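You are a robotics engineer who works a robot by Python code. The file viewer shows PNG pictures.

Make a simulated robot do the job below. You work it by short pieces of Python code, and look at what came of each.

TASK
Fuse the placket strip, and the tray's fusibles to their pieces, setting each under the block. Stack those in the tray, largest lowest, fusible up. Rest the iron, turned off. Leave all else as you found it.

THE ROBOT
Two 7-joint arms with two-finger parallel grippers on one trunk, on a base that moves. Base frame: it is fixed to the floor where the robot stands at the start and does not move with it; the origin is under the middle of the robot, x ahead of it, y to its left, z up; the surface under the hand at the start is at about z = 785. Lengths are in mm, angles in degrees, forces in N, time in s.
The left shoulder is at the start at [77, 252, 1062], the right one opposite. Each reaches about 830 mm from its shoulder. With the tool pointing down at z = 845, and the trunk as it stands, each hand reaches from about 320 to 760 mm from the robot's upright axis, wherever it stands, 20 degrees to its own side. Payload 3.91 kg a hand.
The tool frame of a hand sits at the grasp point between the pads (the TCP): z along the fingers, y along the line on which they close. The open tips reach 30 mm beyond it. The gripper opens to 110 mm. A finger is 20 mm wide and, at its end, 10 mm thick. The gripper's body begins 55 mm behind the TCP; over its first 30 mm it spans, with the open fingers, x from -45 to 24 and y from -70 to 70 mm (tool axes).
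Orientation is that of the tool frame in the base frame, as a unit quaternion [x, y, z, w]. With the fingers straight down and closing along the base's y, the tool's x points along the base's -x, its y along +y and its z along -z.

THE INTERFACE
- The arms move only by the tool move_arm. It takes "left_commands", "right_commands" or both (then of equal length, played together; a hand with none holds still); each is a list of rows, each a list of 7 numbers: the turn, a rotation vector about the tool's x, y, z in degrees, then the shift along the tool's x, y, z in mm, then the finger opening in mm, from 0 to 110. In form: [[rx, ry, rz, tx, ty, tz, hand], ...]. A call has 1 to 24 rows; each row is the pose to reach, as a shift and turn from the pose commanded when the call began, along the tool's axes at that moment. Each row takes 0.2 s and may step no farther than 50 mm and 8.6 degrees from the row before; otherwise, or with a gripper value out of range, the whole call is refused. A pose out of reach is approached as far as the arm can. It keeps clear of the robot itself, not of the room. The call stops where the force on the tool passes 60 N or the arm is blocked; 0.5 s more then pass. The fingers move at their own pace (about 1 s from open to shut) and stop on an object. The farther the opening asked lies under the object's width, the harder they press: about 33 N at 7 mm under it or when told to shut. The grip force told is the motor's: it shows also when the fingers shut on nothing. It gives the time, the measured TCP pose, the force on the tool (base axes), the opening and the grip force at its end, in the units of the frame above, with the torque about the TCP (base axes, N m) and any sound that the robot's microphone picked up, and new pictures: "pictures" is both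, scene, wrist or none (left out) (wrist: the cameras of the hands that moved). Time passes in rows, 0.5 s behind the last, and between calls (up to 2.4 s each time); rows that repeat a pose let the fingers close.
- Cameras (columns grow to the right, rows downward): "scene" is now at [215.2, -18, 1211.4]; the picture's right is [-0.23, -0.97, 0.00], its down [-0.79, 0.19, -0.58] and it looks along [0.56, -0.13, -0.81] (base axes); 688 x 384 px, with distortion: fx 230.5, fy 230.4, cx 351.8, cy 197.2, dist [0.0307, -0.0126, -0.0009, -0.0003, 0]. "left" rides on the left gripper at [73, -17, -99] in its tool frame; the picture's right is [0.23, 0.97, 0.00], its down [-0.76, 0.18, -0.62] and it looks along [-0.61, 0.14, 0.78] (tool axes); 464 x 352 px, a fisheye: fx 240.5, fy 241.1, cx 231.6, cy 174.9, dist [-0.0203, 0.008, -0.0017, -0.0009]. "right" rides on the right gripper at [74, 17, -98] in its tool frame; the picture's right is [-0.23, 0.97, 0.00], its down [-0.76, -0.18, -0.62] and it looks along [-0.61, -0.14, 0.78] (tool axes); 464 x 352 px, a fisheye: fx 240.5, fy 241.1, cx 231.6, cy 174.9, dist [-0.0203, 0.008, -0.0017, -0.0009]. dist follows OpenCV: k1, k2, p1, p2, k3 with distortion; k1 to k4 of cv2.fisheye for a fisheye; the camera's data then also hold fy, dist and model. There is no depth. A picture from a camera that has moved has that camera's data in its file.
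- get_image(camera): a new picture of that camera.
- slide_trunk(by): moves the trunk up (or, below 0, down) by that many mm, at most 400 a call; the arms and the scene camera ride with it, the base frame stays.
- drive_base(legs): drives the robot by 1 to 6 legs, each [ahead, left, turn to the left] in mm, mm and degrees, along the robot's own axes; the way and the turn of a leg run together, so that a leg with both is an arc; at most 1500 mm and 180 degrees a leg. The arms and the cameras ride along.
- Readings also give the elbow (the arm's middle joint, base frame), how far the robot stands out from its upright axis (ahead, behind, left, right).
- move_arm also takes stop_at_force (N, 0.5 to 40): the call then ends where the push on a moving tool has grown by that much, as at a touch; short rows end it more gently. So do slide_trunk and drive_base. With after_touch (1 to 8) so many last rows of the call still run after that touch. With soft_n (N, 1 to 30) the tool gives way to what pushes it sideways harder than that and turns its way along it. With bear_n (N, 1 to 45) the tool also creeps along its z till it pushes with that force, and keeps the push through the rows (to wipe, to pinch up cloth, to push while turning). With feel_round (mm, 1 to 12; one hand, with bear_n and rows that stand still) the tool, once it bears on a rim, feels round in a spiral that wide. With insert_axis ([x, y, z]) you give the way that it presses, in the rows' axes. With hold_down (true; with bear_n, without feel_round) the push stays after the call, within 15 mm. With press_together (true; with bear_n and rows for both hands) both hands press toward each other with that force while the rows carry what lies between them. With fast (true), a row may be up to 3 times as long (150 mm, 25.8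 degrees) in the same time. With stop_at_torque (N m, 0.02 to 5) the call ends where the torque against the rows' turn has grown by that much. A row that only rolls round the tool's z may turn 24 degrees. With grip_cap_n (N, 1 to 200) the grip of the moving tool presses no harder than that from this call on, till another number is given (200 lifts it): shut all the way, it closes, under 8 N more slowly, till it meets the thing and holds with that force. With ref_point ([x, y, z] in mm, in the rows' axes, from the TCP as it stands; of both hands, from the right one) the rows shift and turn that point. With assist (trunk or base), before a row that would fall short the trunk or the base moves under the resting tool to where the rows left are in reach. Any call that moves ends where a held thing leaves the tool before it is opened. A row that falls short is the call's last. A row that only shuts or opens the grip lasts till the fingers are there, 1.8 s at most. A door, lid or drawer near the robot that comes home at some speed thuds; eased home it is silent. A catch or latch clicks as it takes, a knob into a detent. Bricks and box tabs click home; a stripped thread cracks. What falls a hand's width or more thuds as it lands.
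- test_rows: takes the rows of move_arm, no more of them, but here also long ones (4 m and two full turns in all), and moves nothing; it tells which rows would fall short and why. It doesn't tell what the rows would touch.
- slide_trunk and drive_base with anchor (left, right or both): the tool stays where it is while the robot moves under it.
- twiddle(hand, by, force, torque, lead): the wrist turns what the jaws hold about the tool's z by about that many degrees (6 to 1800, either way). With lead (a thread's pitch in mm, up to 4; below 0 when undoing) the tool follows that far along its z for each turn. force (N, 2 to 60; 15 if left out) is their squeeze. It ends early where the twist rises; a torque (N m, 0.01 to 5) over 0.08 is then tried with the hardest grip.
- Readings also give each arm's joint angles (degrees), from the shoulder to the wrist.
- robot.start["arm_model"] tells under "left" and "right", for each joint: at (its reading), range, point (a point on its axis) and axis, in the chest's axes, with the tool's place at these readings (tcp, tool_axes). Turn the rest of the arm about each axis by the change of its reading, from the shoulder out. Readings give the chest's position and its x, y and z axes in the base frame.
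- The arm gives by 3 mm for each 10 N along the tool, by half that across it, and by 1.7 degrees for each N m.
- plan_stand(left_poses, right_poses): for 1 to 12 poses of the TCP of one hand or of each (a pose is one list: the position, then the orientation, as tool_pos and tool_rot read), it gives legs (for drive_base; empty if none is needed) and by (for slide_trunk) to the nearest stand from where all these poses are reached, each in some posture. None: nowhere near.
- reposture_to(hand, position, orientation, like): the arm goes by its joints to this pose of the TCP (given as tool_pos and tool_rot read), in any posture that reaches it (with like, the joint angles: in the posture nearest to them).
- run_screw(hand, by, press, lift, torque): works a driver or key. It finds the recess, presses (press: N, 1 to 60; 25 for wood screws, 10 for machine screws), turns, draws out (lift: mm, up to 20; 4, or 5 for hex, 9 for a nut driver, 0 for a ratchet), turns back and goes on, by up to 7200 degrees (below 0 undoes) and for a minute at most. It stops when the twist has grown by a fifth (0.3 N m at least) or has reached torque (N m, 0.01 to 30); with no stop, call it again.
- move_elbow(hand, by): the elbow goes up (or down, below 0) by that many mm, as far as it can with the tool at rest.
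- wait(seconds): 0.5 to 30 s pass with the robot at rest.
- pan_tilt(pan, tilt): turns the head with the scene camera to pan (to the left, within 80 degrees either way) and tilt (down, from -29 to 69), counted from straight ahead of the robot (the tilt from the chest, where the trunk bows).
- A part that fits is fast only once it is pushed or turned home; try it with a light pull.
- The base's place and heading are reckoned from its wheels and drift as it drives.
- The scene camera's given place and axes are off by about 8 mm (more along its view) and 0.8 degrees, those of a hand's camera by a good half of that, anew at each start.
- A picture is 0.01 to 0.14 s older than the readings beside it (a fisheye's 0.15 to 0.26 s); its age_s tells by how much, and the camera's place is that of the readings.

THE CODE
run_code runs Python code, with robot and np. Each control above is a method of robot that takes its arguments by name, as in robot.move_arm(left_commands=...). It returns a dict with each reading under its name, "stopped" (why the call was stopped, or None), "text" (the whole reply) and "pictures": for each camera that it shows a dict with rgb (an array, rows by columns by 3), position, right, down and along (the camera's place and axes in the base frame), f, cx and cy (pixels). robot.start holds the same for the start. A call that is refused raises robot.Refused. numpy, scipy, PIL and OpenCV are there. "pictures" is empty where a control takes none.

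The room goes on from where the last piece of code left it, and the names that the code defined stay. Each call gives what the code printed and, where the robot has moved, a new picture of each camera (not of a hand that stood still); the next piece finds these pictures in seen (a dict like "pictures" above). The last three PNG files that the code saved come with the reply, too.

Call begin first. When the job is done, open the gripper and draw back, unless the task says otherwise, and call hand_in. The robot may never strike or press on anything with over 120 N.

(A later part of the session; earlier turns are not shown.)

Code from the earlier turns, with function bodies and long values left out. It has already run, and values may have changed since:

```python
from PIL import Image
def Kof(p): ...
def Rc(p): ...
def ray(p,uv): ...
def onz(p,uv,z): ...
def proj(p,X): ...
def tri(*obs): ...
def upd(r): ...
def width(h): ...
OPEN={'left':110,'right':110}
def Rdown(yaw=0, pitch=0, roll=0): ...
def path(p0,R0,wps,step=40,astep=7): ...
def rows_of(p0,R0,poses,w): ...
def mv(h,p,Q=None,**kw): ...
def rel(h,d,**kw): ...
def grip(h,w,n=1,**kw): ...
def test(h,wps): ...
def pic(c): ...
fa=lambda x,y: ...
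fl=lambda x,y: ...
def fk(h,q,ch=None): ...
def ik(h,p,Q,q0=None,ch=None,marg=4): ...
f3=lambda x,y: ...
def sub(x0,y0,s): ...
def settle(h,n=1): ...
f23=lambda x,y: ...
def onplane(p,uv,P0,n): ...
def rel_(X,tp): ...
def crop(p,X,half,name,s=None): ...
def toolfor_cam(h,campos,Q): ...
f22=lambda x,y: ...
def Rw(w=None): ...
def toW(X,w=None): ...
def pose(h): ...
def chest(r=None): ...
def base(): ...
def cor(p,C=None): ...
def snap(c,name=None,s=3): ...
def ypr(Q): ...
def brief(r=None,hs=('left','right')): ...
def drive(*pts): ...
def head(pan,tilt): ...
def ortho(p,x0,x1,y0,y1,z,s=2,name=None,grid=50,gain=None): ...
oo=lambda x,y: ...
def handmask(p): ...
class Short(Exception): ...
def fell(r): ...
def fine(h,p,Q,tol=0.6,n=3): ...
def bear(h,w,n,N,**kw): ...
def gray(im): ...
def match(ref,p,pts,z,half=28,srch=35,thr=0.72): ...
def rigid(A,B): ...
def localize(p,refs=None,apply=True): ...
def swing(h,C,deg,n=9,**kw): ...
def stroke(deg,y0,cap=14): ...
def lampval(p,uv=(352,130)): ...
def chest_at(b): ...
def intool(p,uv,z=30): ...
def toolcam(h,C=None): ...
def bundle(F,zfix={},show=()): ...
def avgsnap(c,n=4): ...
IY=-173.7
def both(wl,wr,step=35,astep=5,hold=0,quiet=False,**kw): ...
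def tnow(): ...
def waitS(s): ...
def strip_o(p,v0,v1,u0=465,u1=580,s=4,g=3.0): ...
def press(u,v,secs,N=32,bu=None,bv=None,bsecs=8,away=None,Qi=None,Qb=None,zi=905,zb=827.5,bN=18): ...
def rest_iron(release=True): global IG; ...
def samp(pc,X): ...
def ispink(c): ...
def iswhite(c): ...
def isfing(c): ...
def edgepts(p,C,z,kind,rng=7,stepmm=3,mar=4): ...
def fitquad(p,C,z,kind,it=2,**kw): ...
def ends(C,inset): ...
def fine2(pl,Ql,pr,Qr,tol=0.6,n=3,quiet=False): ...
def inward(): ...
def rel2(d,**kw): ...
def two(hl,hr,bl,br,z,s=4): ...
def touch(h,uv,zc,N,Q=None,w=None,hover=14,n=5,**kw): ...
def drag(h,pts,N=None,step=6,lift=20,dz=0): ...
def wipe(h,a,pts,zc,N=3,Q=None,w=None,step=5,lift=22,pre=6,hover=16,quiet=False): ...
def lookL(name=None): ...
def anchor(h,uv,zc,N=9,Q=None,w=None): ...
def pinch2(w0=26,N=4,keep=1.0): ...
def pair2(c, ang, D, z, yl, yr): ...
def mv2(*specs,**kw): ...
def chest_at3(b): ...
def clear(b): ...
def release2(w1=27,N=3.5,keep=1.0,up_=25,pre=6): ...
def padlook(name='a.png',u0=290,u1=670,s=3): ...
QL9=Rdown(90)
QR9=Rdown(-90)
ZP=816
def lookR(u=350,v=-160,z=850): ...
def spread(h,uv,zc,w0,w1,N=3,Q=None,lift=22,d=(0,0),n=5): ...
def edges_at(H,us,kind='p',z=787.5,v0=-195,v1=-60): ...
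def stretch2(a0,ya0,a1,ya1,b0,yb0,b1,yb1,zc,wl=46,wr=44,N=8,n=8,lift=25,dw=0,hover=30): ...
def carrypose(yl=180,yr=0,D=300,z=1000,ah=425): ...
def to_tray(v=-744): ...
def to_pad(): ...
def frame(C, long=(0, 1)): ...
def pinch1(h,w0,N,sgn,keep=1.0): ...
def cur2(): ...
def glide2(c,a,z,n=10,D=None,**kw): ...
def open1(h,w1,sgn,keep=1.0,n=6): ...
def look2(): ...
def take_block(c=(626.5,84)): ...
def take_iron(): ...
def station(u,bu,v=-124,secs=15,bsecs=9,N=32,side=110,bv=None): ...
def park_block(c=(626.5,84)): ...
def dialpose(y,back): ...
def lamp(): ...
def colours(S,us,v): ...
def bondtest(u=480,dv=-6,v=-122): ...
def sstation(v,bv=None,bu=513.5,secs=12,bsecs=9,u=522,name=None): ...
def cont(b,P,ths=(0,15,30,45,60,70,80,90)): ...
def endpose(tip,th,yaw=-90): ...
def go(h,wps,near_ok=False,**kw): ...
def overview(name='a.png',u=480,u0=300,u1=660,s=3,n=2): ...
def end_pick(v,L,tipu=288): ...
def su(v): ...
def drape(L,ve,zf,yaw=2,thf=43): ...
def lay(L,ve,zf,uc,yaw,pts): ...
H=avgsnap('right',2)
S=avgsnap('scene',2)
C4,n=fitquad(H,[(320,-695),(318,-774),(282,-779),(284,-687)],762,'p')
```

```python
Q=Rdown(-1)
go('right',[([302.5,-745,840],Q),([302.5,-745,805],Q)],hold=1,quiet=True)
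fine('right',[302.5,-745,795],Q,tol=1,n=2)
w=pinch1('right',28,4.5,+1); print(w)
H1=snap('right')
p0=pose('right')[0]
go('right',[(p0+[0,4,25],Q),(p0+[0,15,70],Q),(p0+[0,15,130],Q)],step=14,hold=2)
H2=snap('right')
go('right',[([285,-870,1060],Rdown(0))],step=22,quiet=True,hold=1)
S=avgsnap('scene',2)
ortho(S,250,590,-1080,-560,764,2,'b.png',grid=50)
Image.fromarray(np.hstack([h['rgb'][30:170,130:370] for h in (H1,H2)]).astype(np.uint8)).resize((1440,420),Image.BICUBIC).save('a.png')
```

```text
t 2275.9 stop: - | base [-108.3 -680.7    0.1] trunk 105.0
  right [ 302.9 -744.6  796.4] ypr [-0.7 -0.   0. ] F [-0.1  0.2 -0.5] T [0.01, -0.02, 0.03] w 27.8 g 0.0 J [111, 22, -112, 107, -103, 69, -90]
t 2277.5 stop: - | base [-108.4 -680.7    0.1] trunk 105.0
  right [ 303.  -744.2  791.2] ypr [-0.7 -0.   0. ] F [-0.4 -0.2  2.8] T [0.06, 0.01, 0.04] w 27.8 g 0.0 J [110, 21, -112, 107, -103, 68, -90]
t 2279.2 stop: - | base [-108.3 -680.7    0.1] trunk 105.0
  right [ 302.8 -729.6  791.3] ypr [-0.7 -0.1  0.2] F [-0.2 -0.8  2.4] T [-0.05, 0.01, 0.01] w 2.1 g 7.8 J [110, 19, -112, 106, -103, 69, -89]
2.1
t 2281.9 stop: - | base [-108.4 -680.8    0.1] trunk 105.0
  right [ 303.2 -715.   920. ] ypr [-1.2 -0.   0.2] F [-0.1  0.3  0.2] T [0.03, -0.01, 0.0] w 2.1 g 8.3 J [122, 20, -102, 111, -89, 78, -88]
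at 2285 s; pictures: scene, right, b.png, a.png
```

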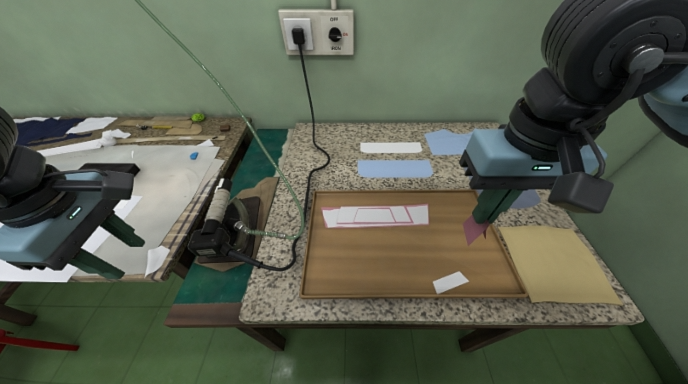

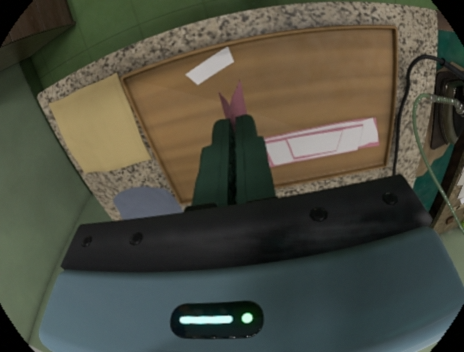

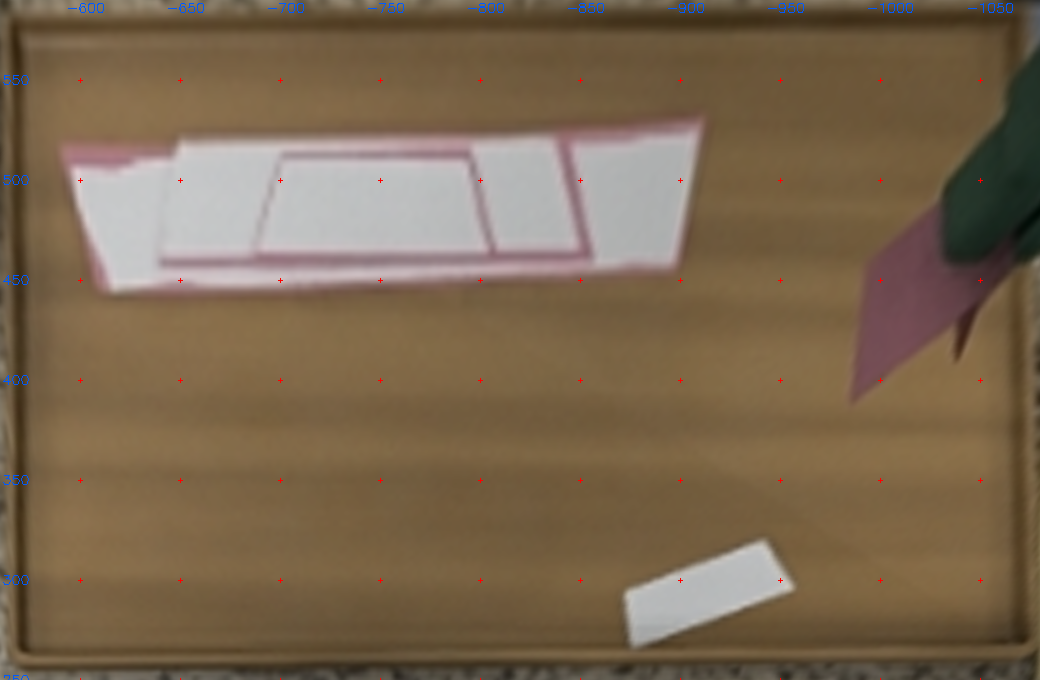

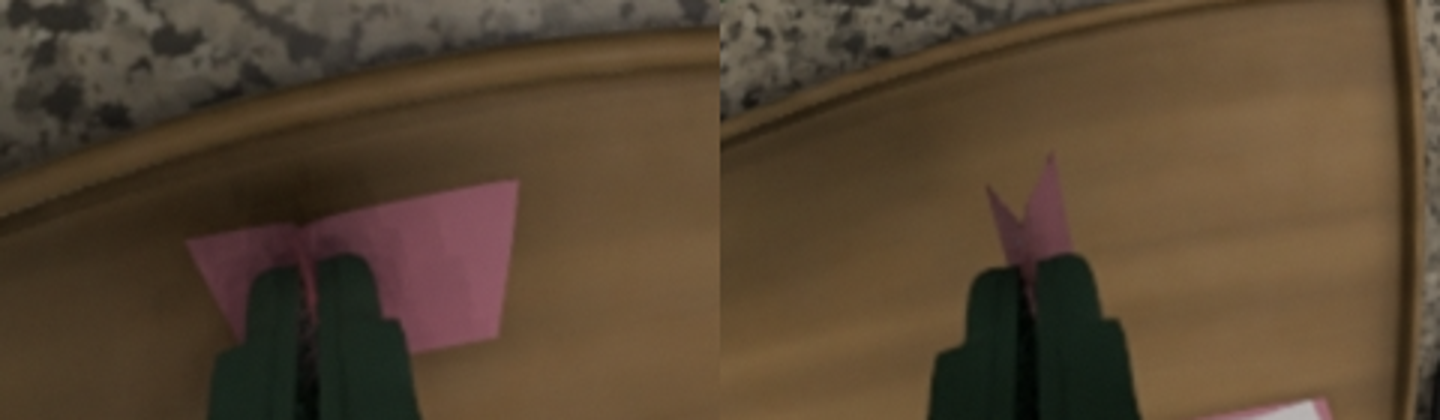

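```python
S=to_pad()
go('right',[([380,-200,1020],Rdown(-60)),([410,-126,900],QR9),([410,-126,866],QR9)],step=20,astep=5,hold=3,quiet=True)
go('right',[([400,-126,852],QR9),([386,-126,843],QR9),([378,-126,840],QR9)],step=4,hold=2)
H=snap('right')
Image.fromarray(H['rgb'][30:170,130:370].astype(np.uint8)).resize((960,560),Image.BICUBIC).save('a.png')
```

```text
t 2293.6 stop: - | base [ -9.2  -4.6 -19. ] trunk 102.0
  left [ 438.4  202.7 1001.6] ypr [70.9  0.2 -0.1] F [-0.1 -0.4  0.4] T [-0.03, 0.02, -0.02] w 40.7 g 0.1 J [97, 76, -61, 132, -86, 101, -35]
  right [ 295.9 -307.5 1060.9] ypr [-19.3   0.4  -0. ] F [0.1 0.2 0.1] T [0.02, 0.01, -0.04] w 2.1 g 7.7 J [136, 48, -94, 124, -73, 92, -104]
localize: 75/87, rms 1.1, turn -0.53, shift [  1.  -19.4] at [ 591.6 -256.6]
[ -5.8 -18.4 -19.5]
t 2301.2 stop: - | base [ -5.6 -18.4 -19.5] trunk 102.0
  right [ 378.2 -123.8  840.2] ypr [-90.1   0.1  -0.2] F [-0.2 -0.1 -0.6] T [-0.01, -0.02, 0.02] w 2.1 g 7.9 J [118, 6, -113, 100, -92, 68, -15]
at 2301 s; pictures: scene, right, left, a.png
```

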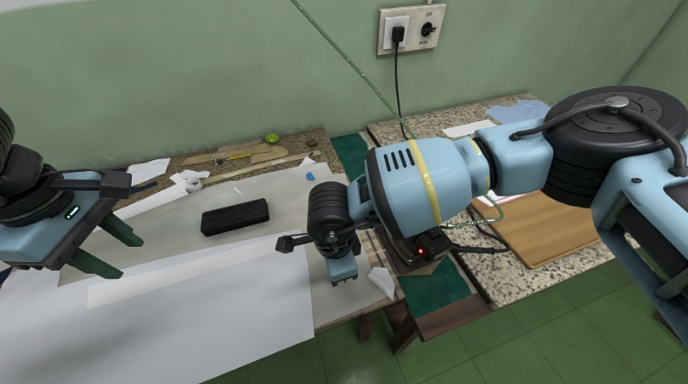

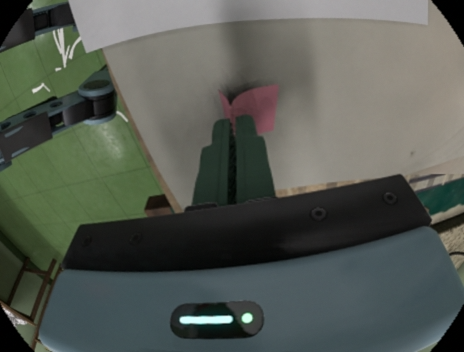

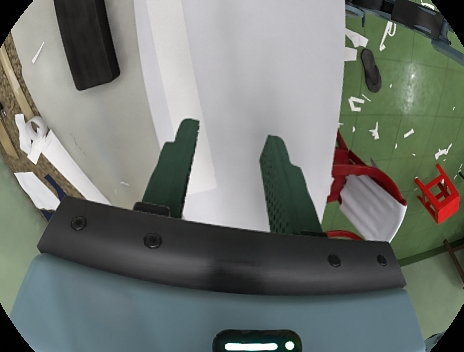

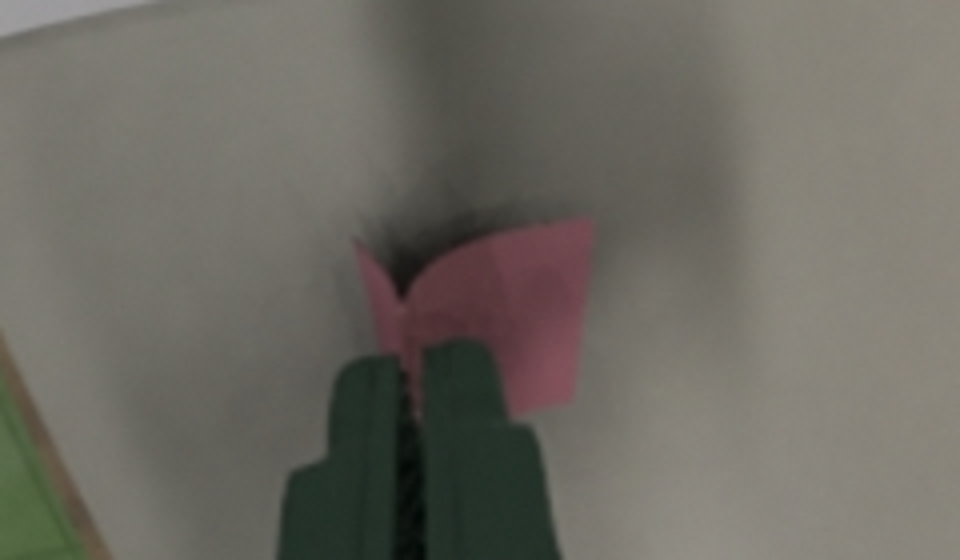

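```python
go('right',[([379,-125,835],QR9),([386,-125,826],QR9),([388,-125,820],QR9)],step=3,hold=2,quiet=True)
H1=snap('right')
bear('right',0,6,5.5)
open1('right',32,+1)
H2=snap('right')
rel('right',[0,0,25],step=10,quiet=True)
H=overview('b.png',u=420,u0=310,u1=470,s=5)
Image.fromarray(np.hstack([h['rgb'][30:170,130:370] for h in (H1,H2)]).astype(np.uint8)).resize((1440,420),Image.BICUBIC).save('a.png')
```

```text
t 2304.9 stop: - | base [ -5.6 -18.4 -19.5] trunk 102.0
  right [ 390.1 -125.9  816.7] ypr [-90.1  -0.1   0.2] F [-0.1 -0.7  4. ] T [-0.04, 0.02, -0.04] w 2.1 g 8.0 J [115, 5, -114, 97, -94, 66, -17]
t 2306.4 stop: - | base [ -5.6 -18.4 -19.5] trunk 102.0
  right [ 373.2 -125.4  815.5] ypr [-90.1  -0.2   0.3] F [2.8 0.1 4.3] T [-0.02, 0.04, -0.01] w 31.6 g 0.0 J [116, 6, -114, 100, -95, 66, -14]
at 2309 s; pictures: scene, right, b.png, a.png
```

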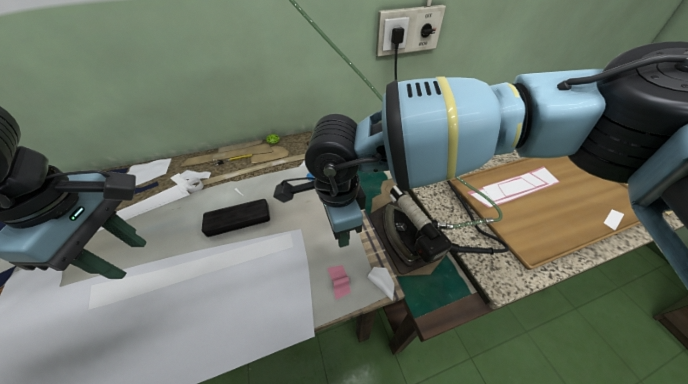

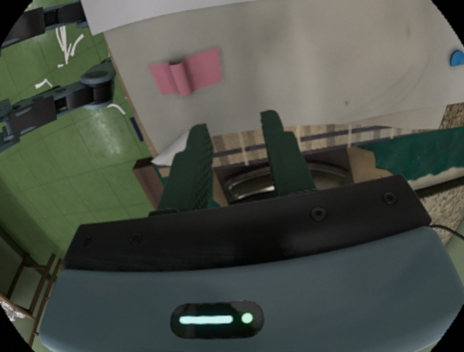

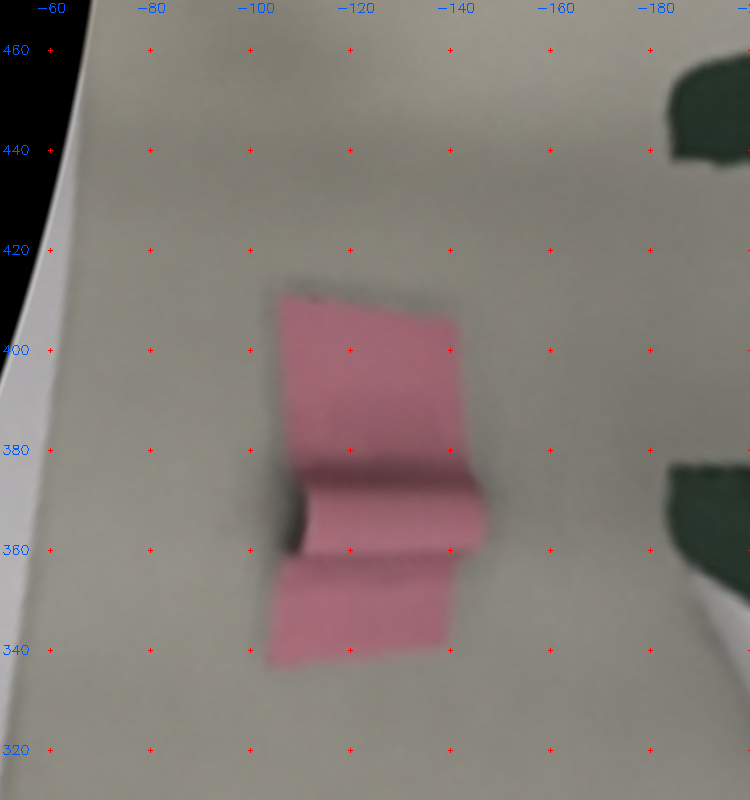

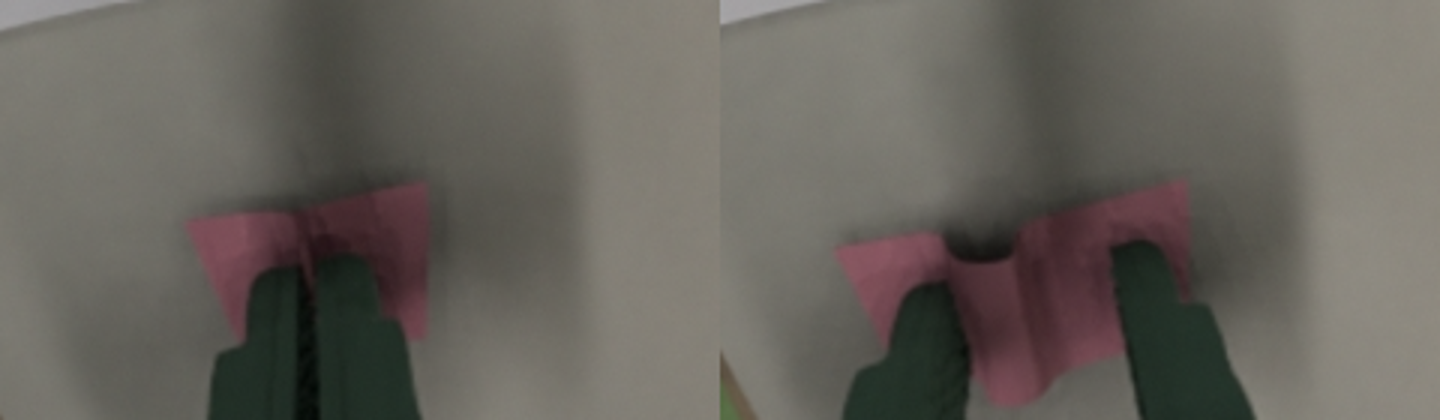

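```python
spread('right',(371,-123.5),ZP,38,64,N=7,Q=QR9,d=(13,0),n=9)
OPEN['right']=40
H=overview('b.png',u=420,u0=310,u1=470,s=5)
```

```text
t 2311.3 stop: - | base [ -5.6 -18.4 -19.5] trunk 102.0
  right [ 369.8 -123.3  815.3] ypr [-90.3   0.2  -0.1] F [-0.4 -0.8  5.3] T [-0.02, 0.04, 0.0] w 37.9 g 0.0 J [116, 5, -115, 100, -95, 66, -13]
t 2313.5 stop: - | base [ -5.6 -18.4 -19.5] trunk 102.0
  right [ 381.6 -122.6  815.3] ypr [-90.1  -0.1   0.1] F [-4.   0.4  7.1] T [0.02, 0.02, -0.01] w 63.6 g 0.1 J [115, 5, -114, 98, -94, 66, -16]
at 2315 s; pictures: scene, right, b.png
```

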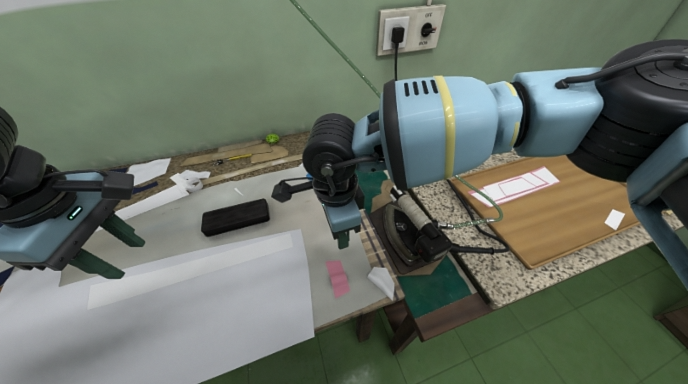

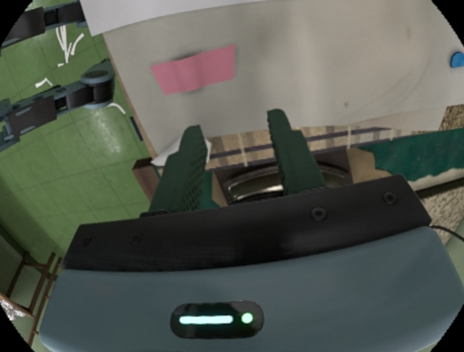

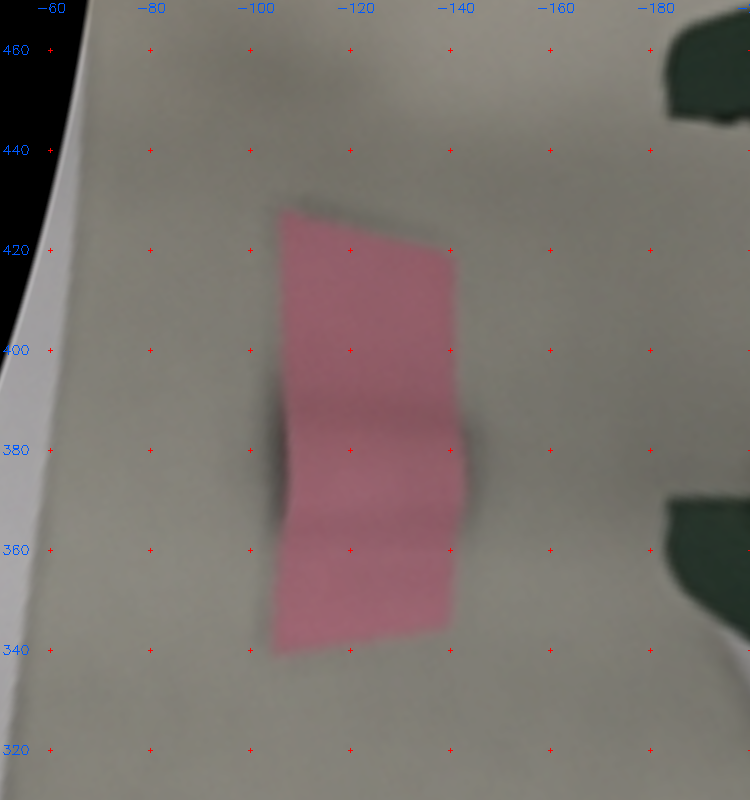

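```python
spread('right',(378,-123),ZP,46,60,N=8,Q=QR9,d=(6,0),n=7)
OPEN['right']=0
touch('right',(379,-123.5),ZP+3,10,QR9,w=0,n=8); rel('right',[0,0,25],step=10,quiet=True)
OPEN['right']=40
H=overview('b.png',u=420,u0=310,u1=470,s=5)
P4,n=fitquad(H,[(432,-106),(423,-141),(347,-140),(341,-104)],787.5,'p'); print(P4,n,[np.linalg.norm(P4[i]-P4[i-1]).round(1) for i in range(4)])
```

```text
t 2318.3 stop: - | base [ -5.6 -18.4 -19.5] trunk 102.0
  right [ 377.3 -126.4  815.5] ypr [-90.    0.1  -0.1] F [-1. -1.  6.] T [0.0, 0.0, 0.0] w 46.1 g 0.3 J [115, 6, -115, 99, -95, 66, -15]
t 2320.5 stop: - | base [ -5.6 -18.4 -19.5] trunk 102.0
  right [ 382.5 -125.7  815.2] ypr [-89.9   0.2  -0.1] F [-2.8 -0.5  8.7] T [0.04, 0.09, -0.01] w 59.7 g 0.0 J [115, 5, -115, 98, -94, 66, -16]
t 2324.0 stop: - | base [ -5.6 -18.4 -19.5] trunk 102.0
  right [ 379.8 -123.3  815.7] ypr [-89.6  -0.2  -0.2] F [-0.9 -1.2  7.9] T [-0.05, 0.02, 0.03] w 0.0 g 23.3 J [115, 5, -114, 98, -94, 66, -16]
[[ 435.7 -105.4]
 [ 425.  -140.2]
 [ 350.1 -139.4]
 [ 344.7 -103.8]] [10, 23, 10, 28] [np.float64(91.0), np.float64(36.4), np.float64(74.9), np.float64(36.1)]
at 2326 s; pictures: scene, right, b.png
```

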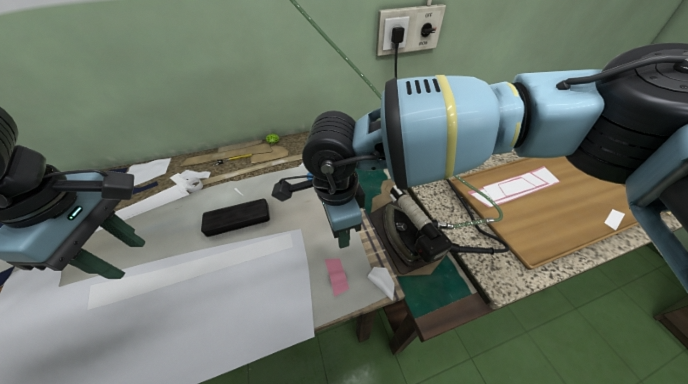

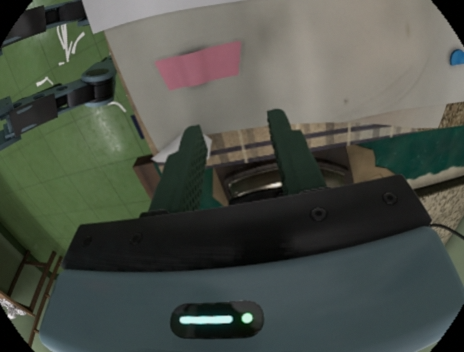

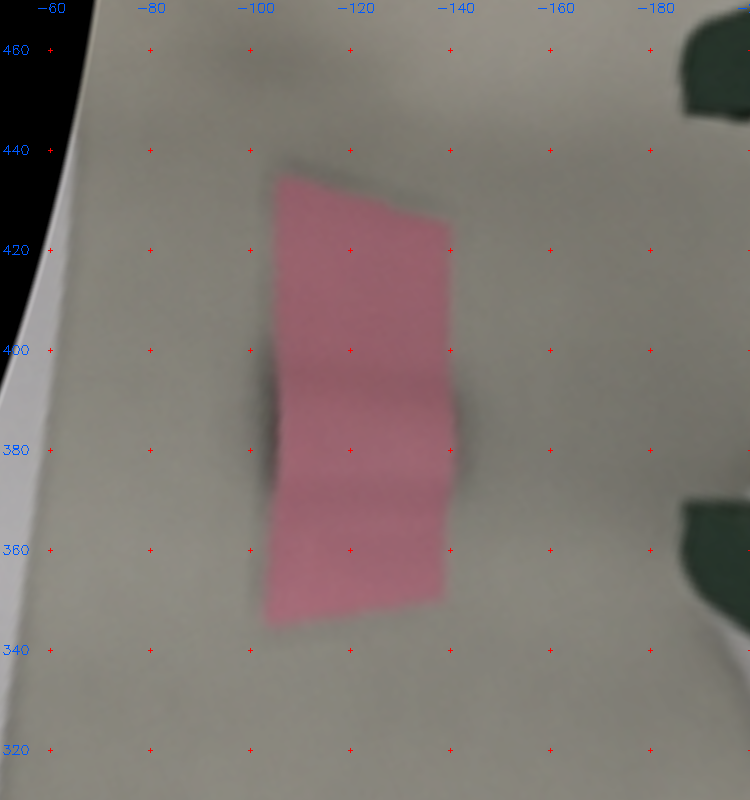

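```python
go('right',[([380,-200,1020],Rdown(-60)),([302,-333,1060],Rdown(-20))],quiet=True)
S=to_tray(-760)
OPEN['right']=28
go('right',[([310,-930,980],Rdown(10)),([325,-908,905],Rdown(19))],hold=2,quiet=True)
H=avgsnap('right',2)
ortho(H,240,360,-1000,-830,762,5,'a.png',grid=20)
CF4,n=fitquad(H,[(295,-872),(320,-943),(295,-957),(267,-876)],762,'w'); print(CF4,n)
```

```text
t 2337.6 stop: - | base [-109.2 -757.     1.2] trunk 101.0
  left [ 246.  -414.2 1000.1] ypr [91.   0.2 -0.2] F [ 0.5 -0.2 -0.2] T [-0.02, -0.0, 0.01] w 40.7 g 0.0 J [96, 76, -61, 132, -86, 101, -35]
  right [ 293.5 -947.  1058.5] ypr [0.6 0.1 0.1] F [-0.6  0.7 -0.2] T [0.0, -0.02, -0.01] w 39.9 g 0.2 J [134, 49, -92, 124, -74, 93, -105]
localize: 62/89, rms 1.6, turn -1.00, shift [ 1.2 -3.5] at [ 596.9 -498.3]
[-112.4 -748.1    0.2]
[[ 295.5 -874.6]
 [ 321.3 -945. ]
 [ 296.8 -960.6]
 [ 267.  -878.6]] [23, 8, 25, 7]
at 2339 s; pictures: scene, right, left, a.png
```

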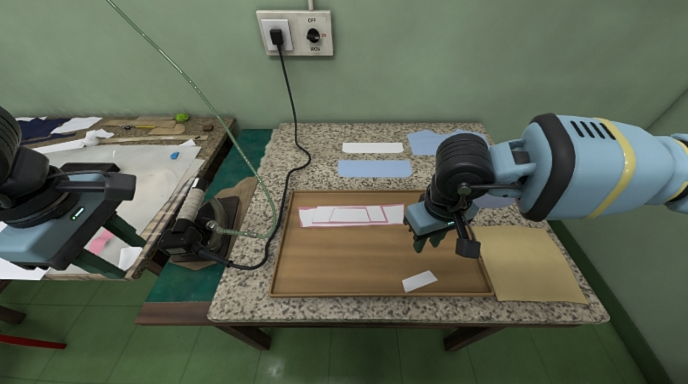

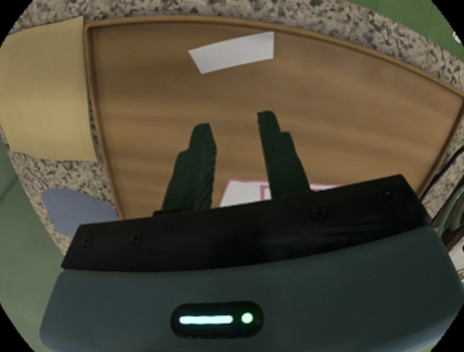

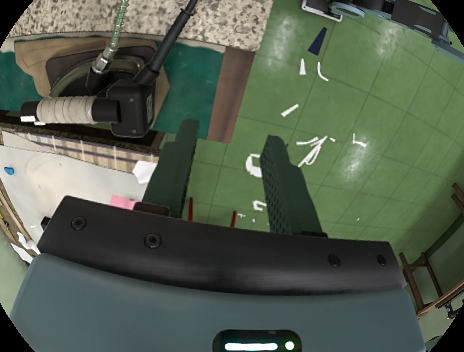

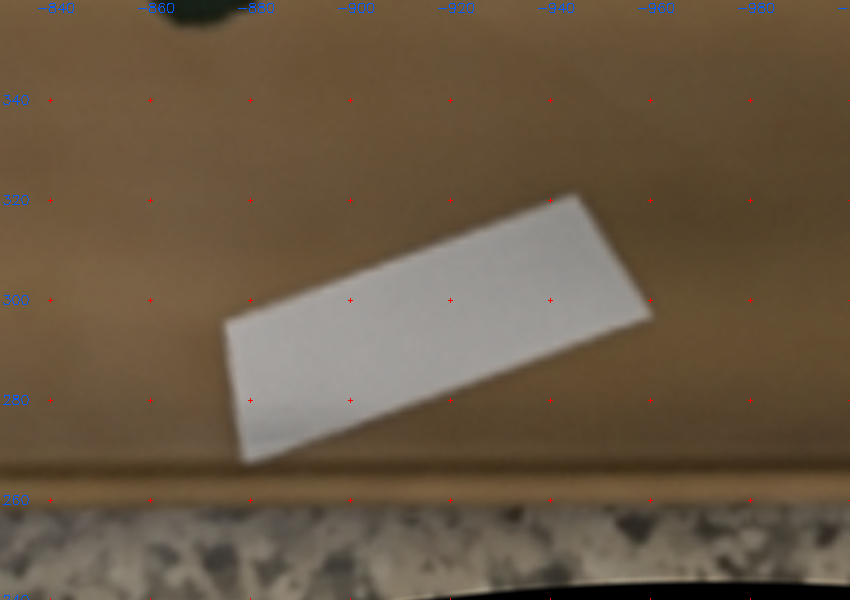

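```python
Q=Rdown(20)
go('right',[([298.6,-924.3,840],Q),([298.6,-924.3,805],Q)],hold=1,quiet=True)
fine('right',[298.6,-924.3,795],Q,tol=0.8,n=2)
pp=pose('right')[0]
w=pinch1('right',28,8,+1); print(w)
H1=snap('right')
p0=pose('right')[0]
go('right',[(p0+[3,0,25],Q),(p0+[10,0,70],Q),(p0+[10,0,130],Q)],step=14,hold=2)
H2=snap('right')
Image.fromarray(np.hstack([h['rgb'][30:170,130:370] for h in (H1,H2)]).astype(np.uint8)).resize((1440,420),Image.BICUBIC).save('a.png')
```

```text
t 2341.5 stop: - | base [-112.4 -748.2    0.2] trunk 101.0
  right [ 297.7 -925.4  794.7] ypr [19.7 -0.1  0.2] F [-0.2 -0.2  0.1] T [-0.01, 0.01, 0.01] w 27.9 g 0.2 J [106, 41, -110, 115, -108, 70, -122]
t 2343.1 stop: - | base [-112.4 -748.2    0.2] trunk 101.0
  right [ 298.2 -926.   791.2] ypr [19.9 -0.2 -0.1] F [-0.6 -1.   6.9] T [-0.06, -0.04, 0.0] w 27.9 g 0.7 J [106, 41, -110, 115, -108, 70, -122]
t 2344.8 stop: - | base [-112.4 -748.2    0.2] trunk 101.0
  right [ 293.6 -913.4  791.5] ypr [19.9 -0.1 -0.1] F [-0.3 -1.7  8. ] T [-0.01, -0.03, 0.01] w 1.9 g 4.7 J [105, 39, -110, 115, -109, 70, -119]
1.9
t 2347.6 stop: - | base [-112.4 -748.2    0.2] trunk 101.0
  right [ 303.1 -915.   917.3] ypr [19.9 -0.2 -0.1] F [-0.2 -0.1  0.2] T [0.0, -0.02, 0.02] w 1.9 g 4.5 J [118, 43, -101, 121, -93, 81, -121]
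at 2348 s; pictures: scene, right, a.png
```

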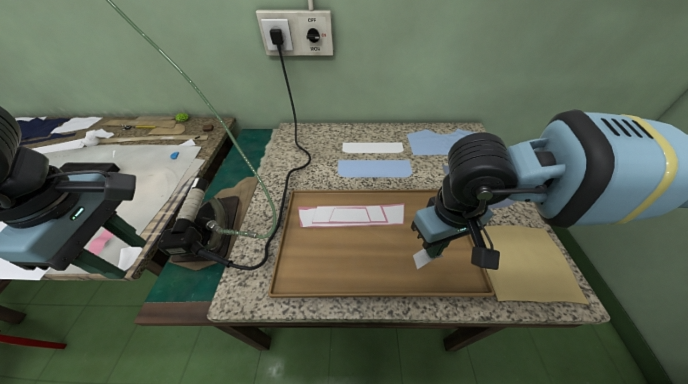

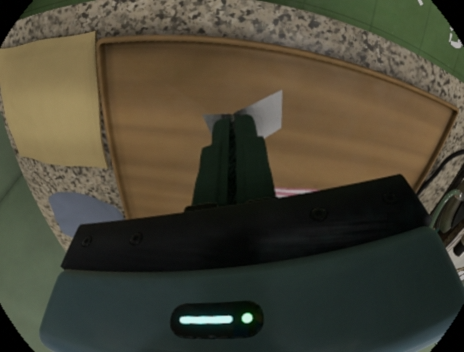

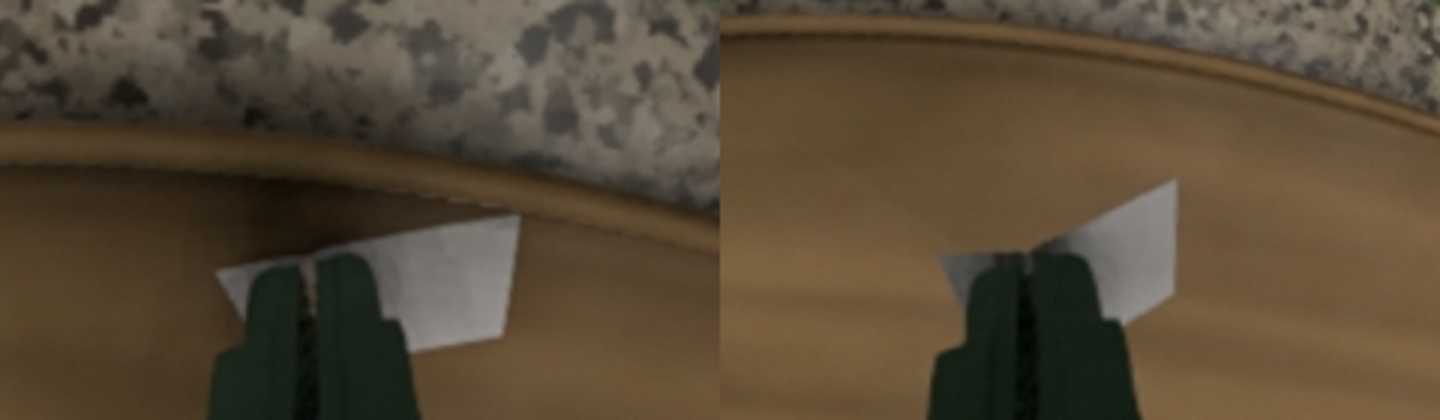

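```python
go('right',[([295,-940,1060],Rdown(0))],step=22,quiet=True)
S=to_pad()
go('right',[([380,-200,1020],Rdown(-60)),([395,-150,915],Rdown(-91))],step=20,astep=5,hold=3,quiet=True)
H=avgsnap('right',2)
P4,n=fitquad(H,P4,787.5,'p'); print(P4,n)
Q=Rdown(-90.8)
go('right',[([396,-121.3,870],Q),([396,-121.3,848],Q)],step=12,hold=2,quiet=True)
go('right',[([393,-121.3,836],Q),([391,-121.3,824],Q)],step=4,hold=3)
H=avgsnap('right',2)
Image.fromarray(H['rgb'][30:170,130:370].astype(np.uint8)).resize((960,560),Image.BICUBIC).save('a.png')
ortho(H,330,450,-165,-85,788,6,'b.png',grid=20);
```

```text
t 2359.1 stop: - | base [  3.7 -11.8 -20.4] trunk 102.0
  left [458.7 177.  999.2] ypr [69.5  0.3 -0.2] F [ 0.6  0.2 -0.6] T [0.01, 0.01, 0.01] w 40.7 g 0.1 J [97, 76, -61, 132, -86, 101, -35]
  right [ 316.1 -332.7 1060.3] ypr [-20.4   0.1   0.1] F [0.5 0.6 0.5] T [-0.03, 0.03, -0.01] w 1.9 g 4.2 J [132, 48, -90, 122, -74, 94, -106]
localize: 76/84, rms 1.2, turn -0.55, shift [ -6.9 -13.7] at [ 599.9 -267.2]
[ -0.7 -19.7 -20.9]
[[ 434.8 -105.7]
 [ 424.6 -140.5]
 [ 349.4 -139.7]
 [ 344.2 -104.3]] [10, 23, 10, 28]
t 2367.3 stop: - | base [ -0.3 -19.7 -20.9] trunk 102.0
  right [ 392.  -120.4  824.9] ypr [-91.    0.   -0.3] F [-0.5 -0.3 -0.1] T [-0.02, 0.0, -0.01] w 1.9 g 4.8 J [113, 2, -111, 95, -94, 69, -17]
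at 2367 s; pictures: scene, right, left, a.png, b.png
```

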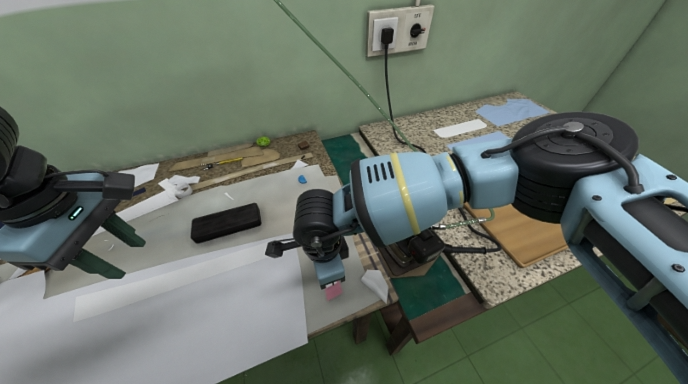

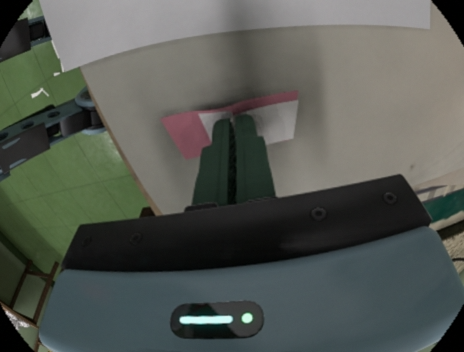

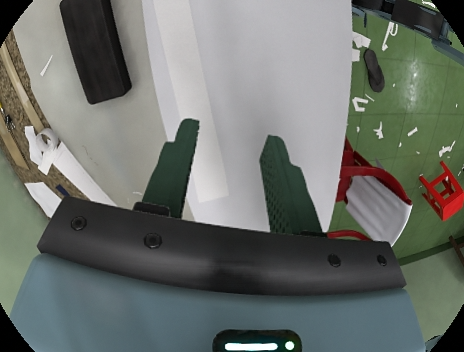

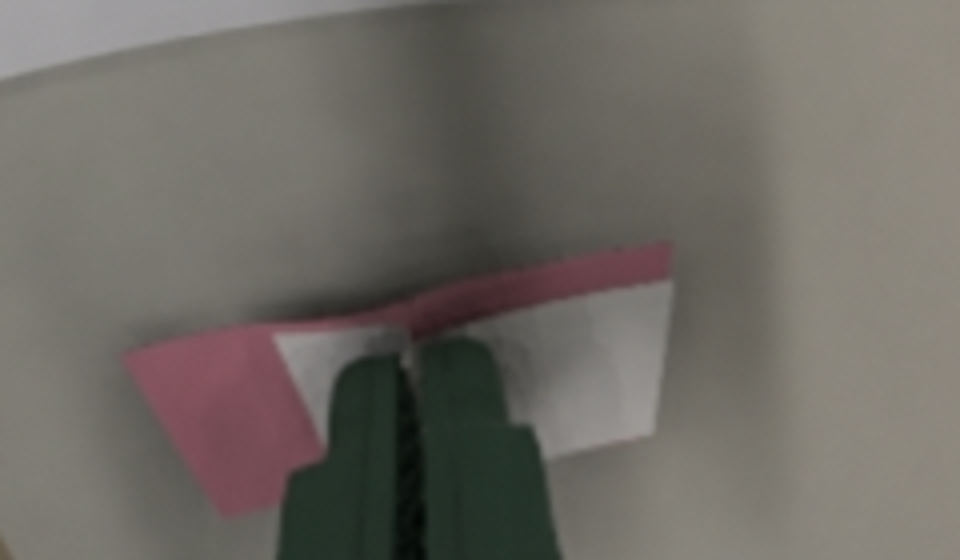

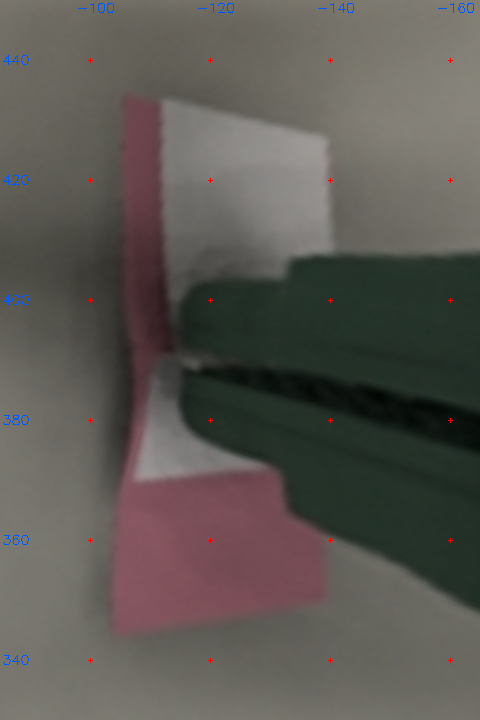

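```python
Q=Rdown(-88)
go('right',[([390.5,-119.8,824],Q),([390.3,-119.8,820],Q)],step=2,astep=1,hold=2,quiet=True)
bear('right',0,6,5)
Ha=snap('right')
open1('right',26,+1)
Hb=snap('right')
rel('right',[0,0,25],step=10,quiet=True)
OPEN['right']=40
H=overview(None,u=420)
Image.fromarray(np.hstack([h['rgb'][30:170,130:370] for h in (Ha,Hb)]).astype(np.uint8)).resize((1440,420),Image.BICUBIC).save('a.png')
S=avgsnap('scene',2)
Image.fromarray(np.hstack([ortho(h,330,450,-165,-85,788,6,grid=20) for h in (H,S)])).save('b.png')
```

```text
t 2370.6 stop: - | base [ -0.3 -19.7 -20.9] trunk 102.0
  right [ 389.8 -120.5  816.1] ypr [-88.3   0.2   0.1] F [-0.6 -0.7  4. ] T [-0.02, -0.01, 0.01] w 1.9 g 4.1 J [112, 2, -112, 95, -95, 69, -19]
t 2372.2 stop: - | base [ -0.3 -19.7 -20.9] trunk 102.0
  right [ 379.6 -120.9  815.5] ypr [-87.8   0.    0.2] F [1.9 0.7 4.7] T [0.01, -0.0, 0.0] w 26.0 g 0.1 J [113, 3, -112, 98, -96, 68, -17]
at 2374 s; pictures: scene, right, a.png, b.png
```

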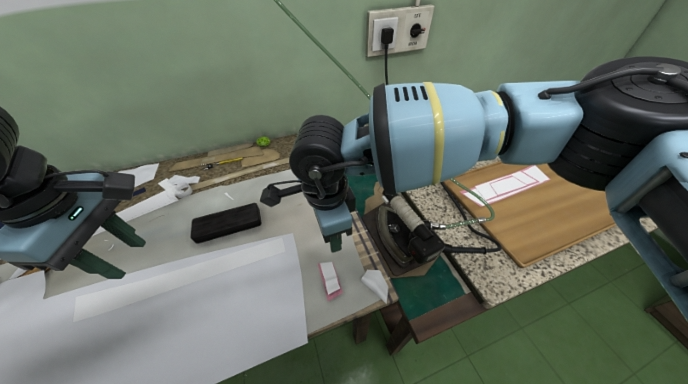

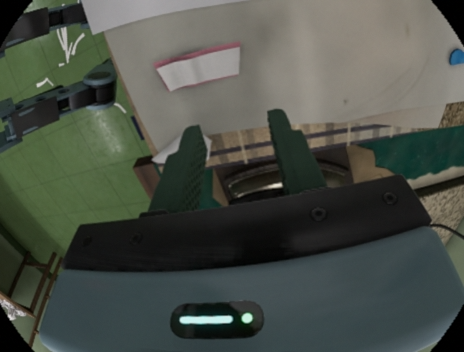

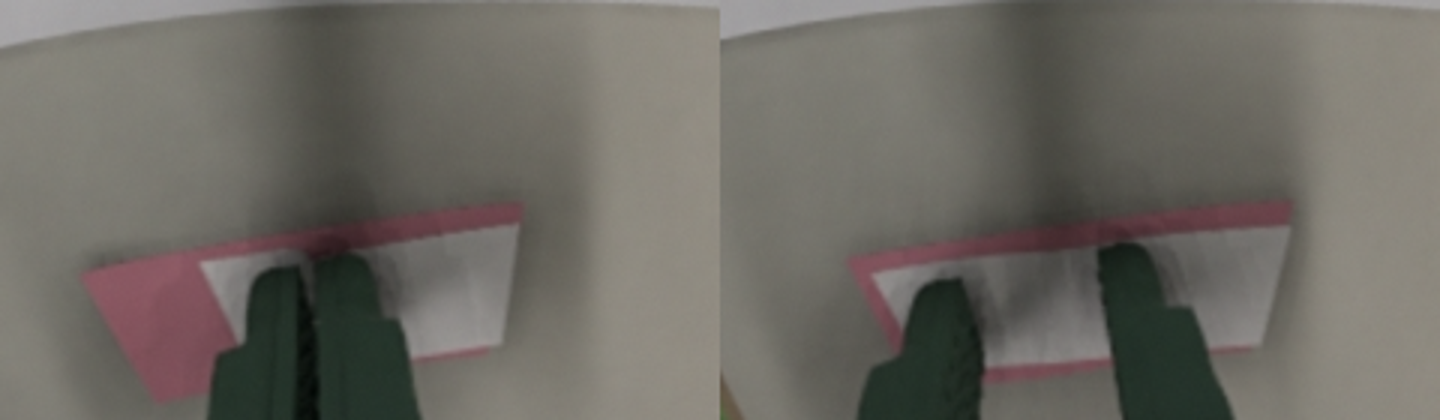

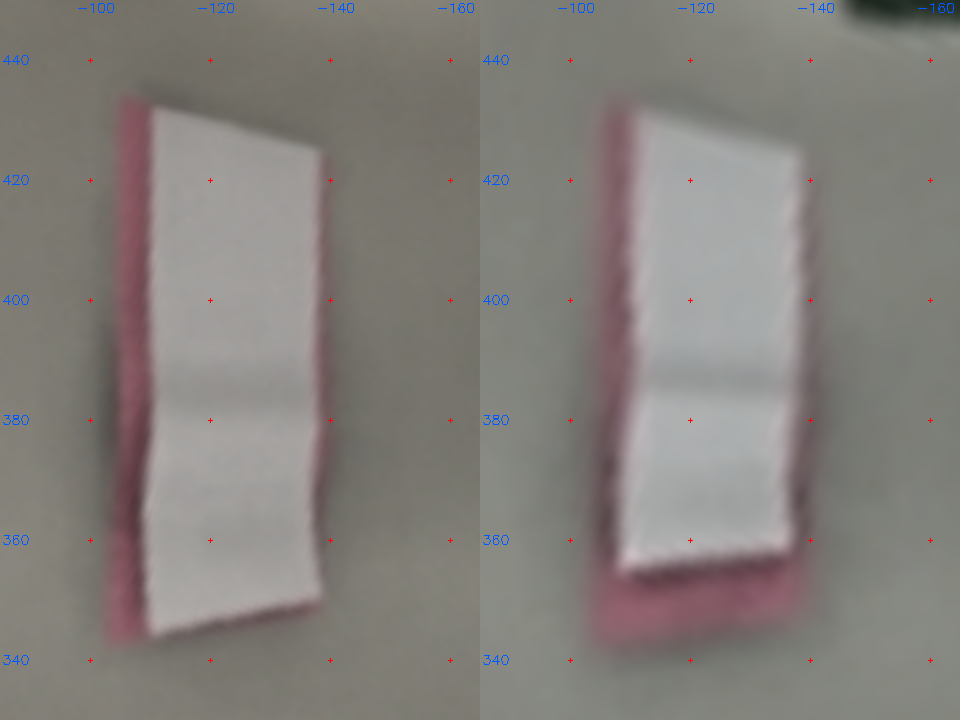

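```python
wipe('right',(402,-123.5),[(400.2,-122.3)],ZP+.7,2.2,QR9,w=0,step=0.6,lift=25)
OPEN['right']=40
H=overview(None,u=420)
S=avgsnap('scene',2)
Image.fromarray(np.hstack([ortho(h,330,450,-165,-85,788,6,grid=20) for h in (H,S)])).save('b.png')
```

```text
t 2378.4 stop: - | base [ -0.3 -19.7 -20.9] trunk 102.0
  right [ 399.  -121.8  816.4] ypr [-89.7   0.1  -0.1] F [ 0.5 -0.2  2.6] T [-0.01, 0.0, 0.01] w 0.2 g 22.6 J [112, 2, -111, 92, -95, 69, -19]
at 2380 s; pictures: scene, b.png
```

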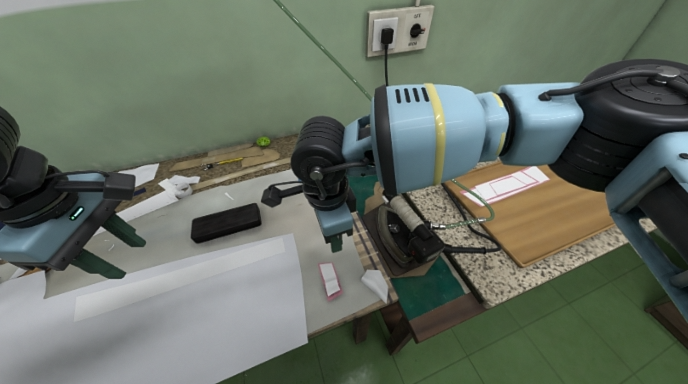

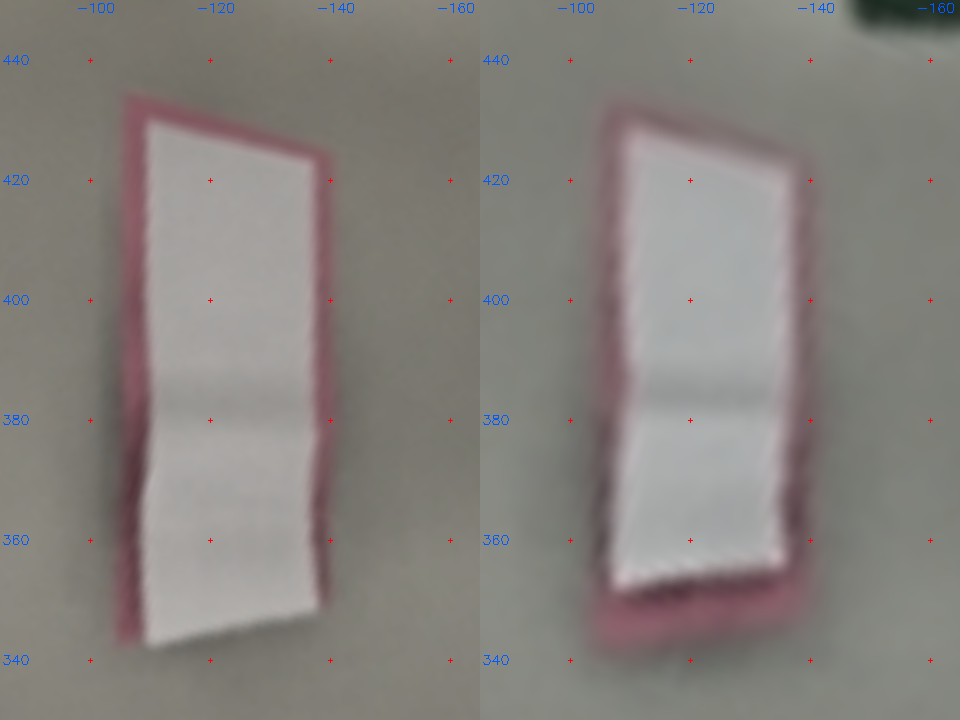

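```python
OPEN['left']=88
go('left',[([560,130,960],QL9),([626,84,920],QL9)],quiet=True,hold=1)
OPEN['right']=54
go('right',[([410,-260,1000],Rdown(-110)),([440,-347,960],Rdown(IY))],quiet=True,hold=2)
HL=snap('left'); HR=snap('right')
Image.fromarray(np.hstack([ortho(HL,540,720,-20,190,820,3,grid=20),ortho(HR,340,520,-440,-240,870,3,grid=20)])).save('a.png')
```

```text
at 2386 s; pictures: scene, right, left, a.png
```

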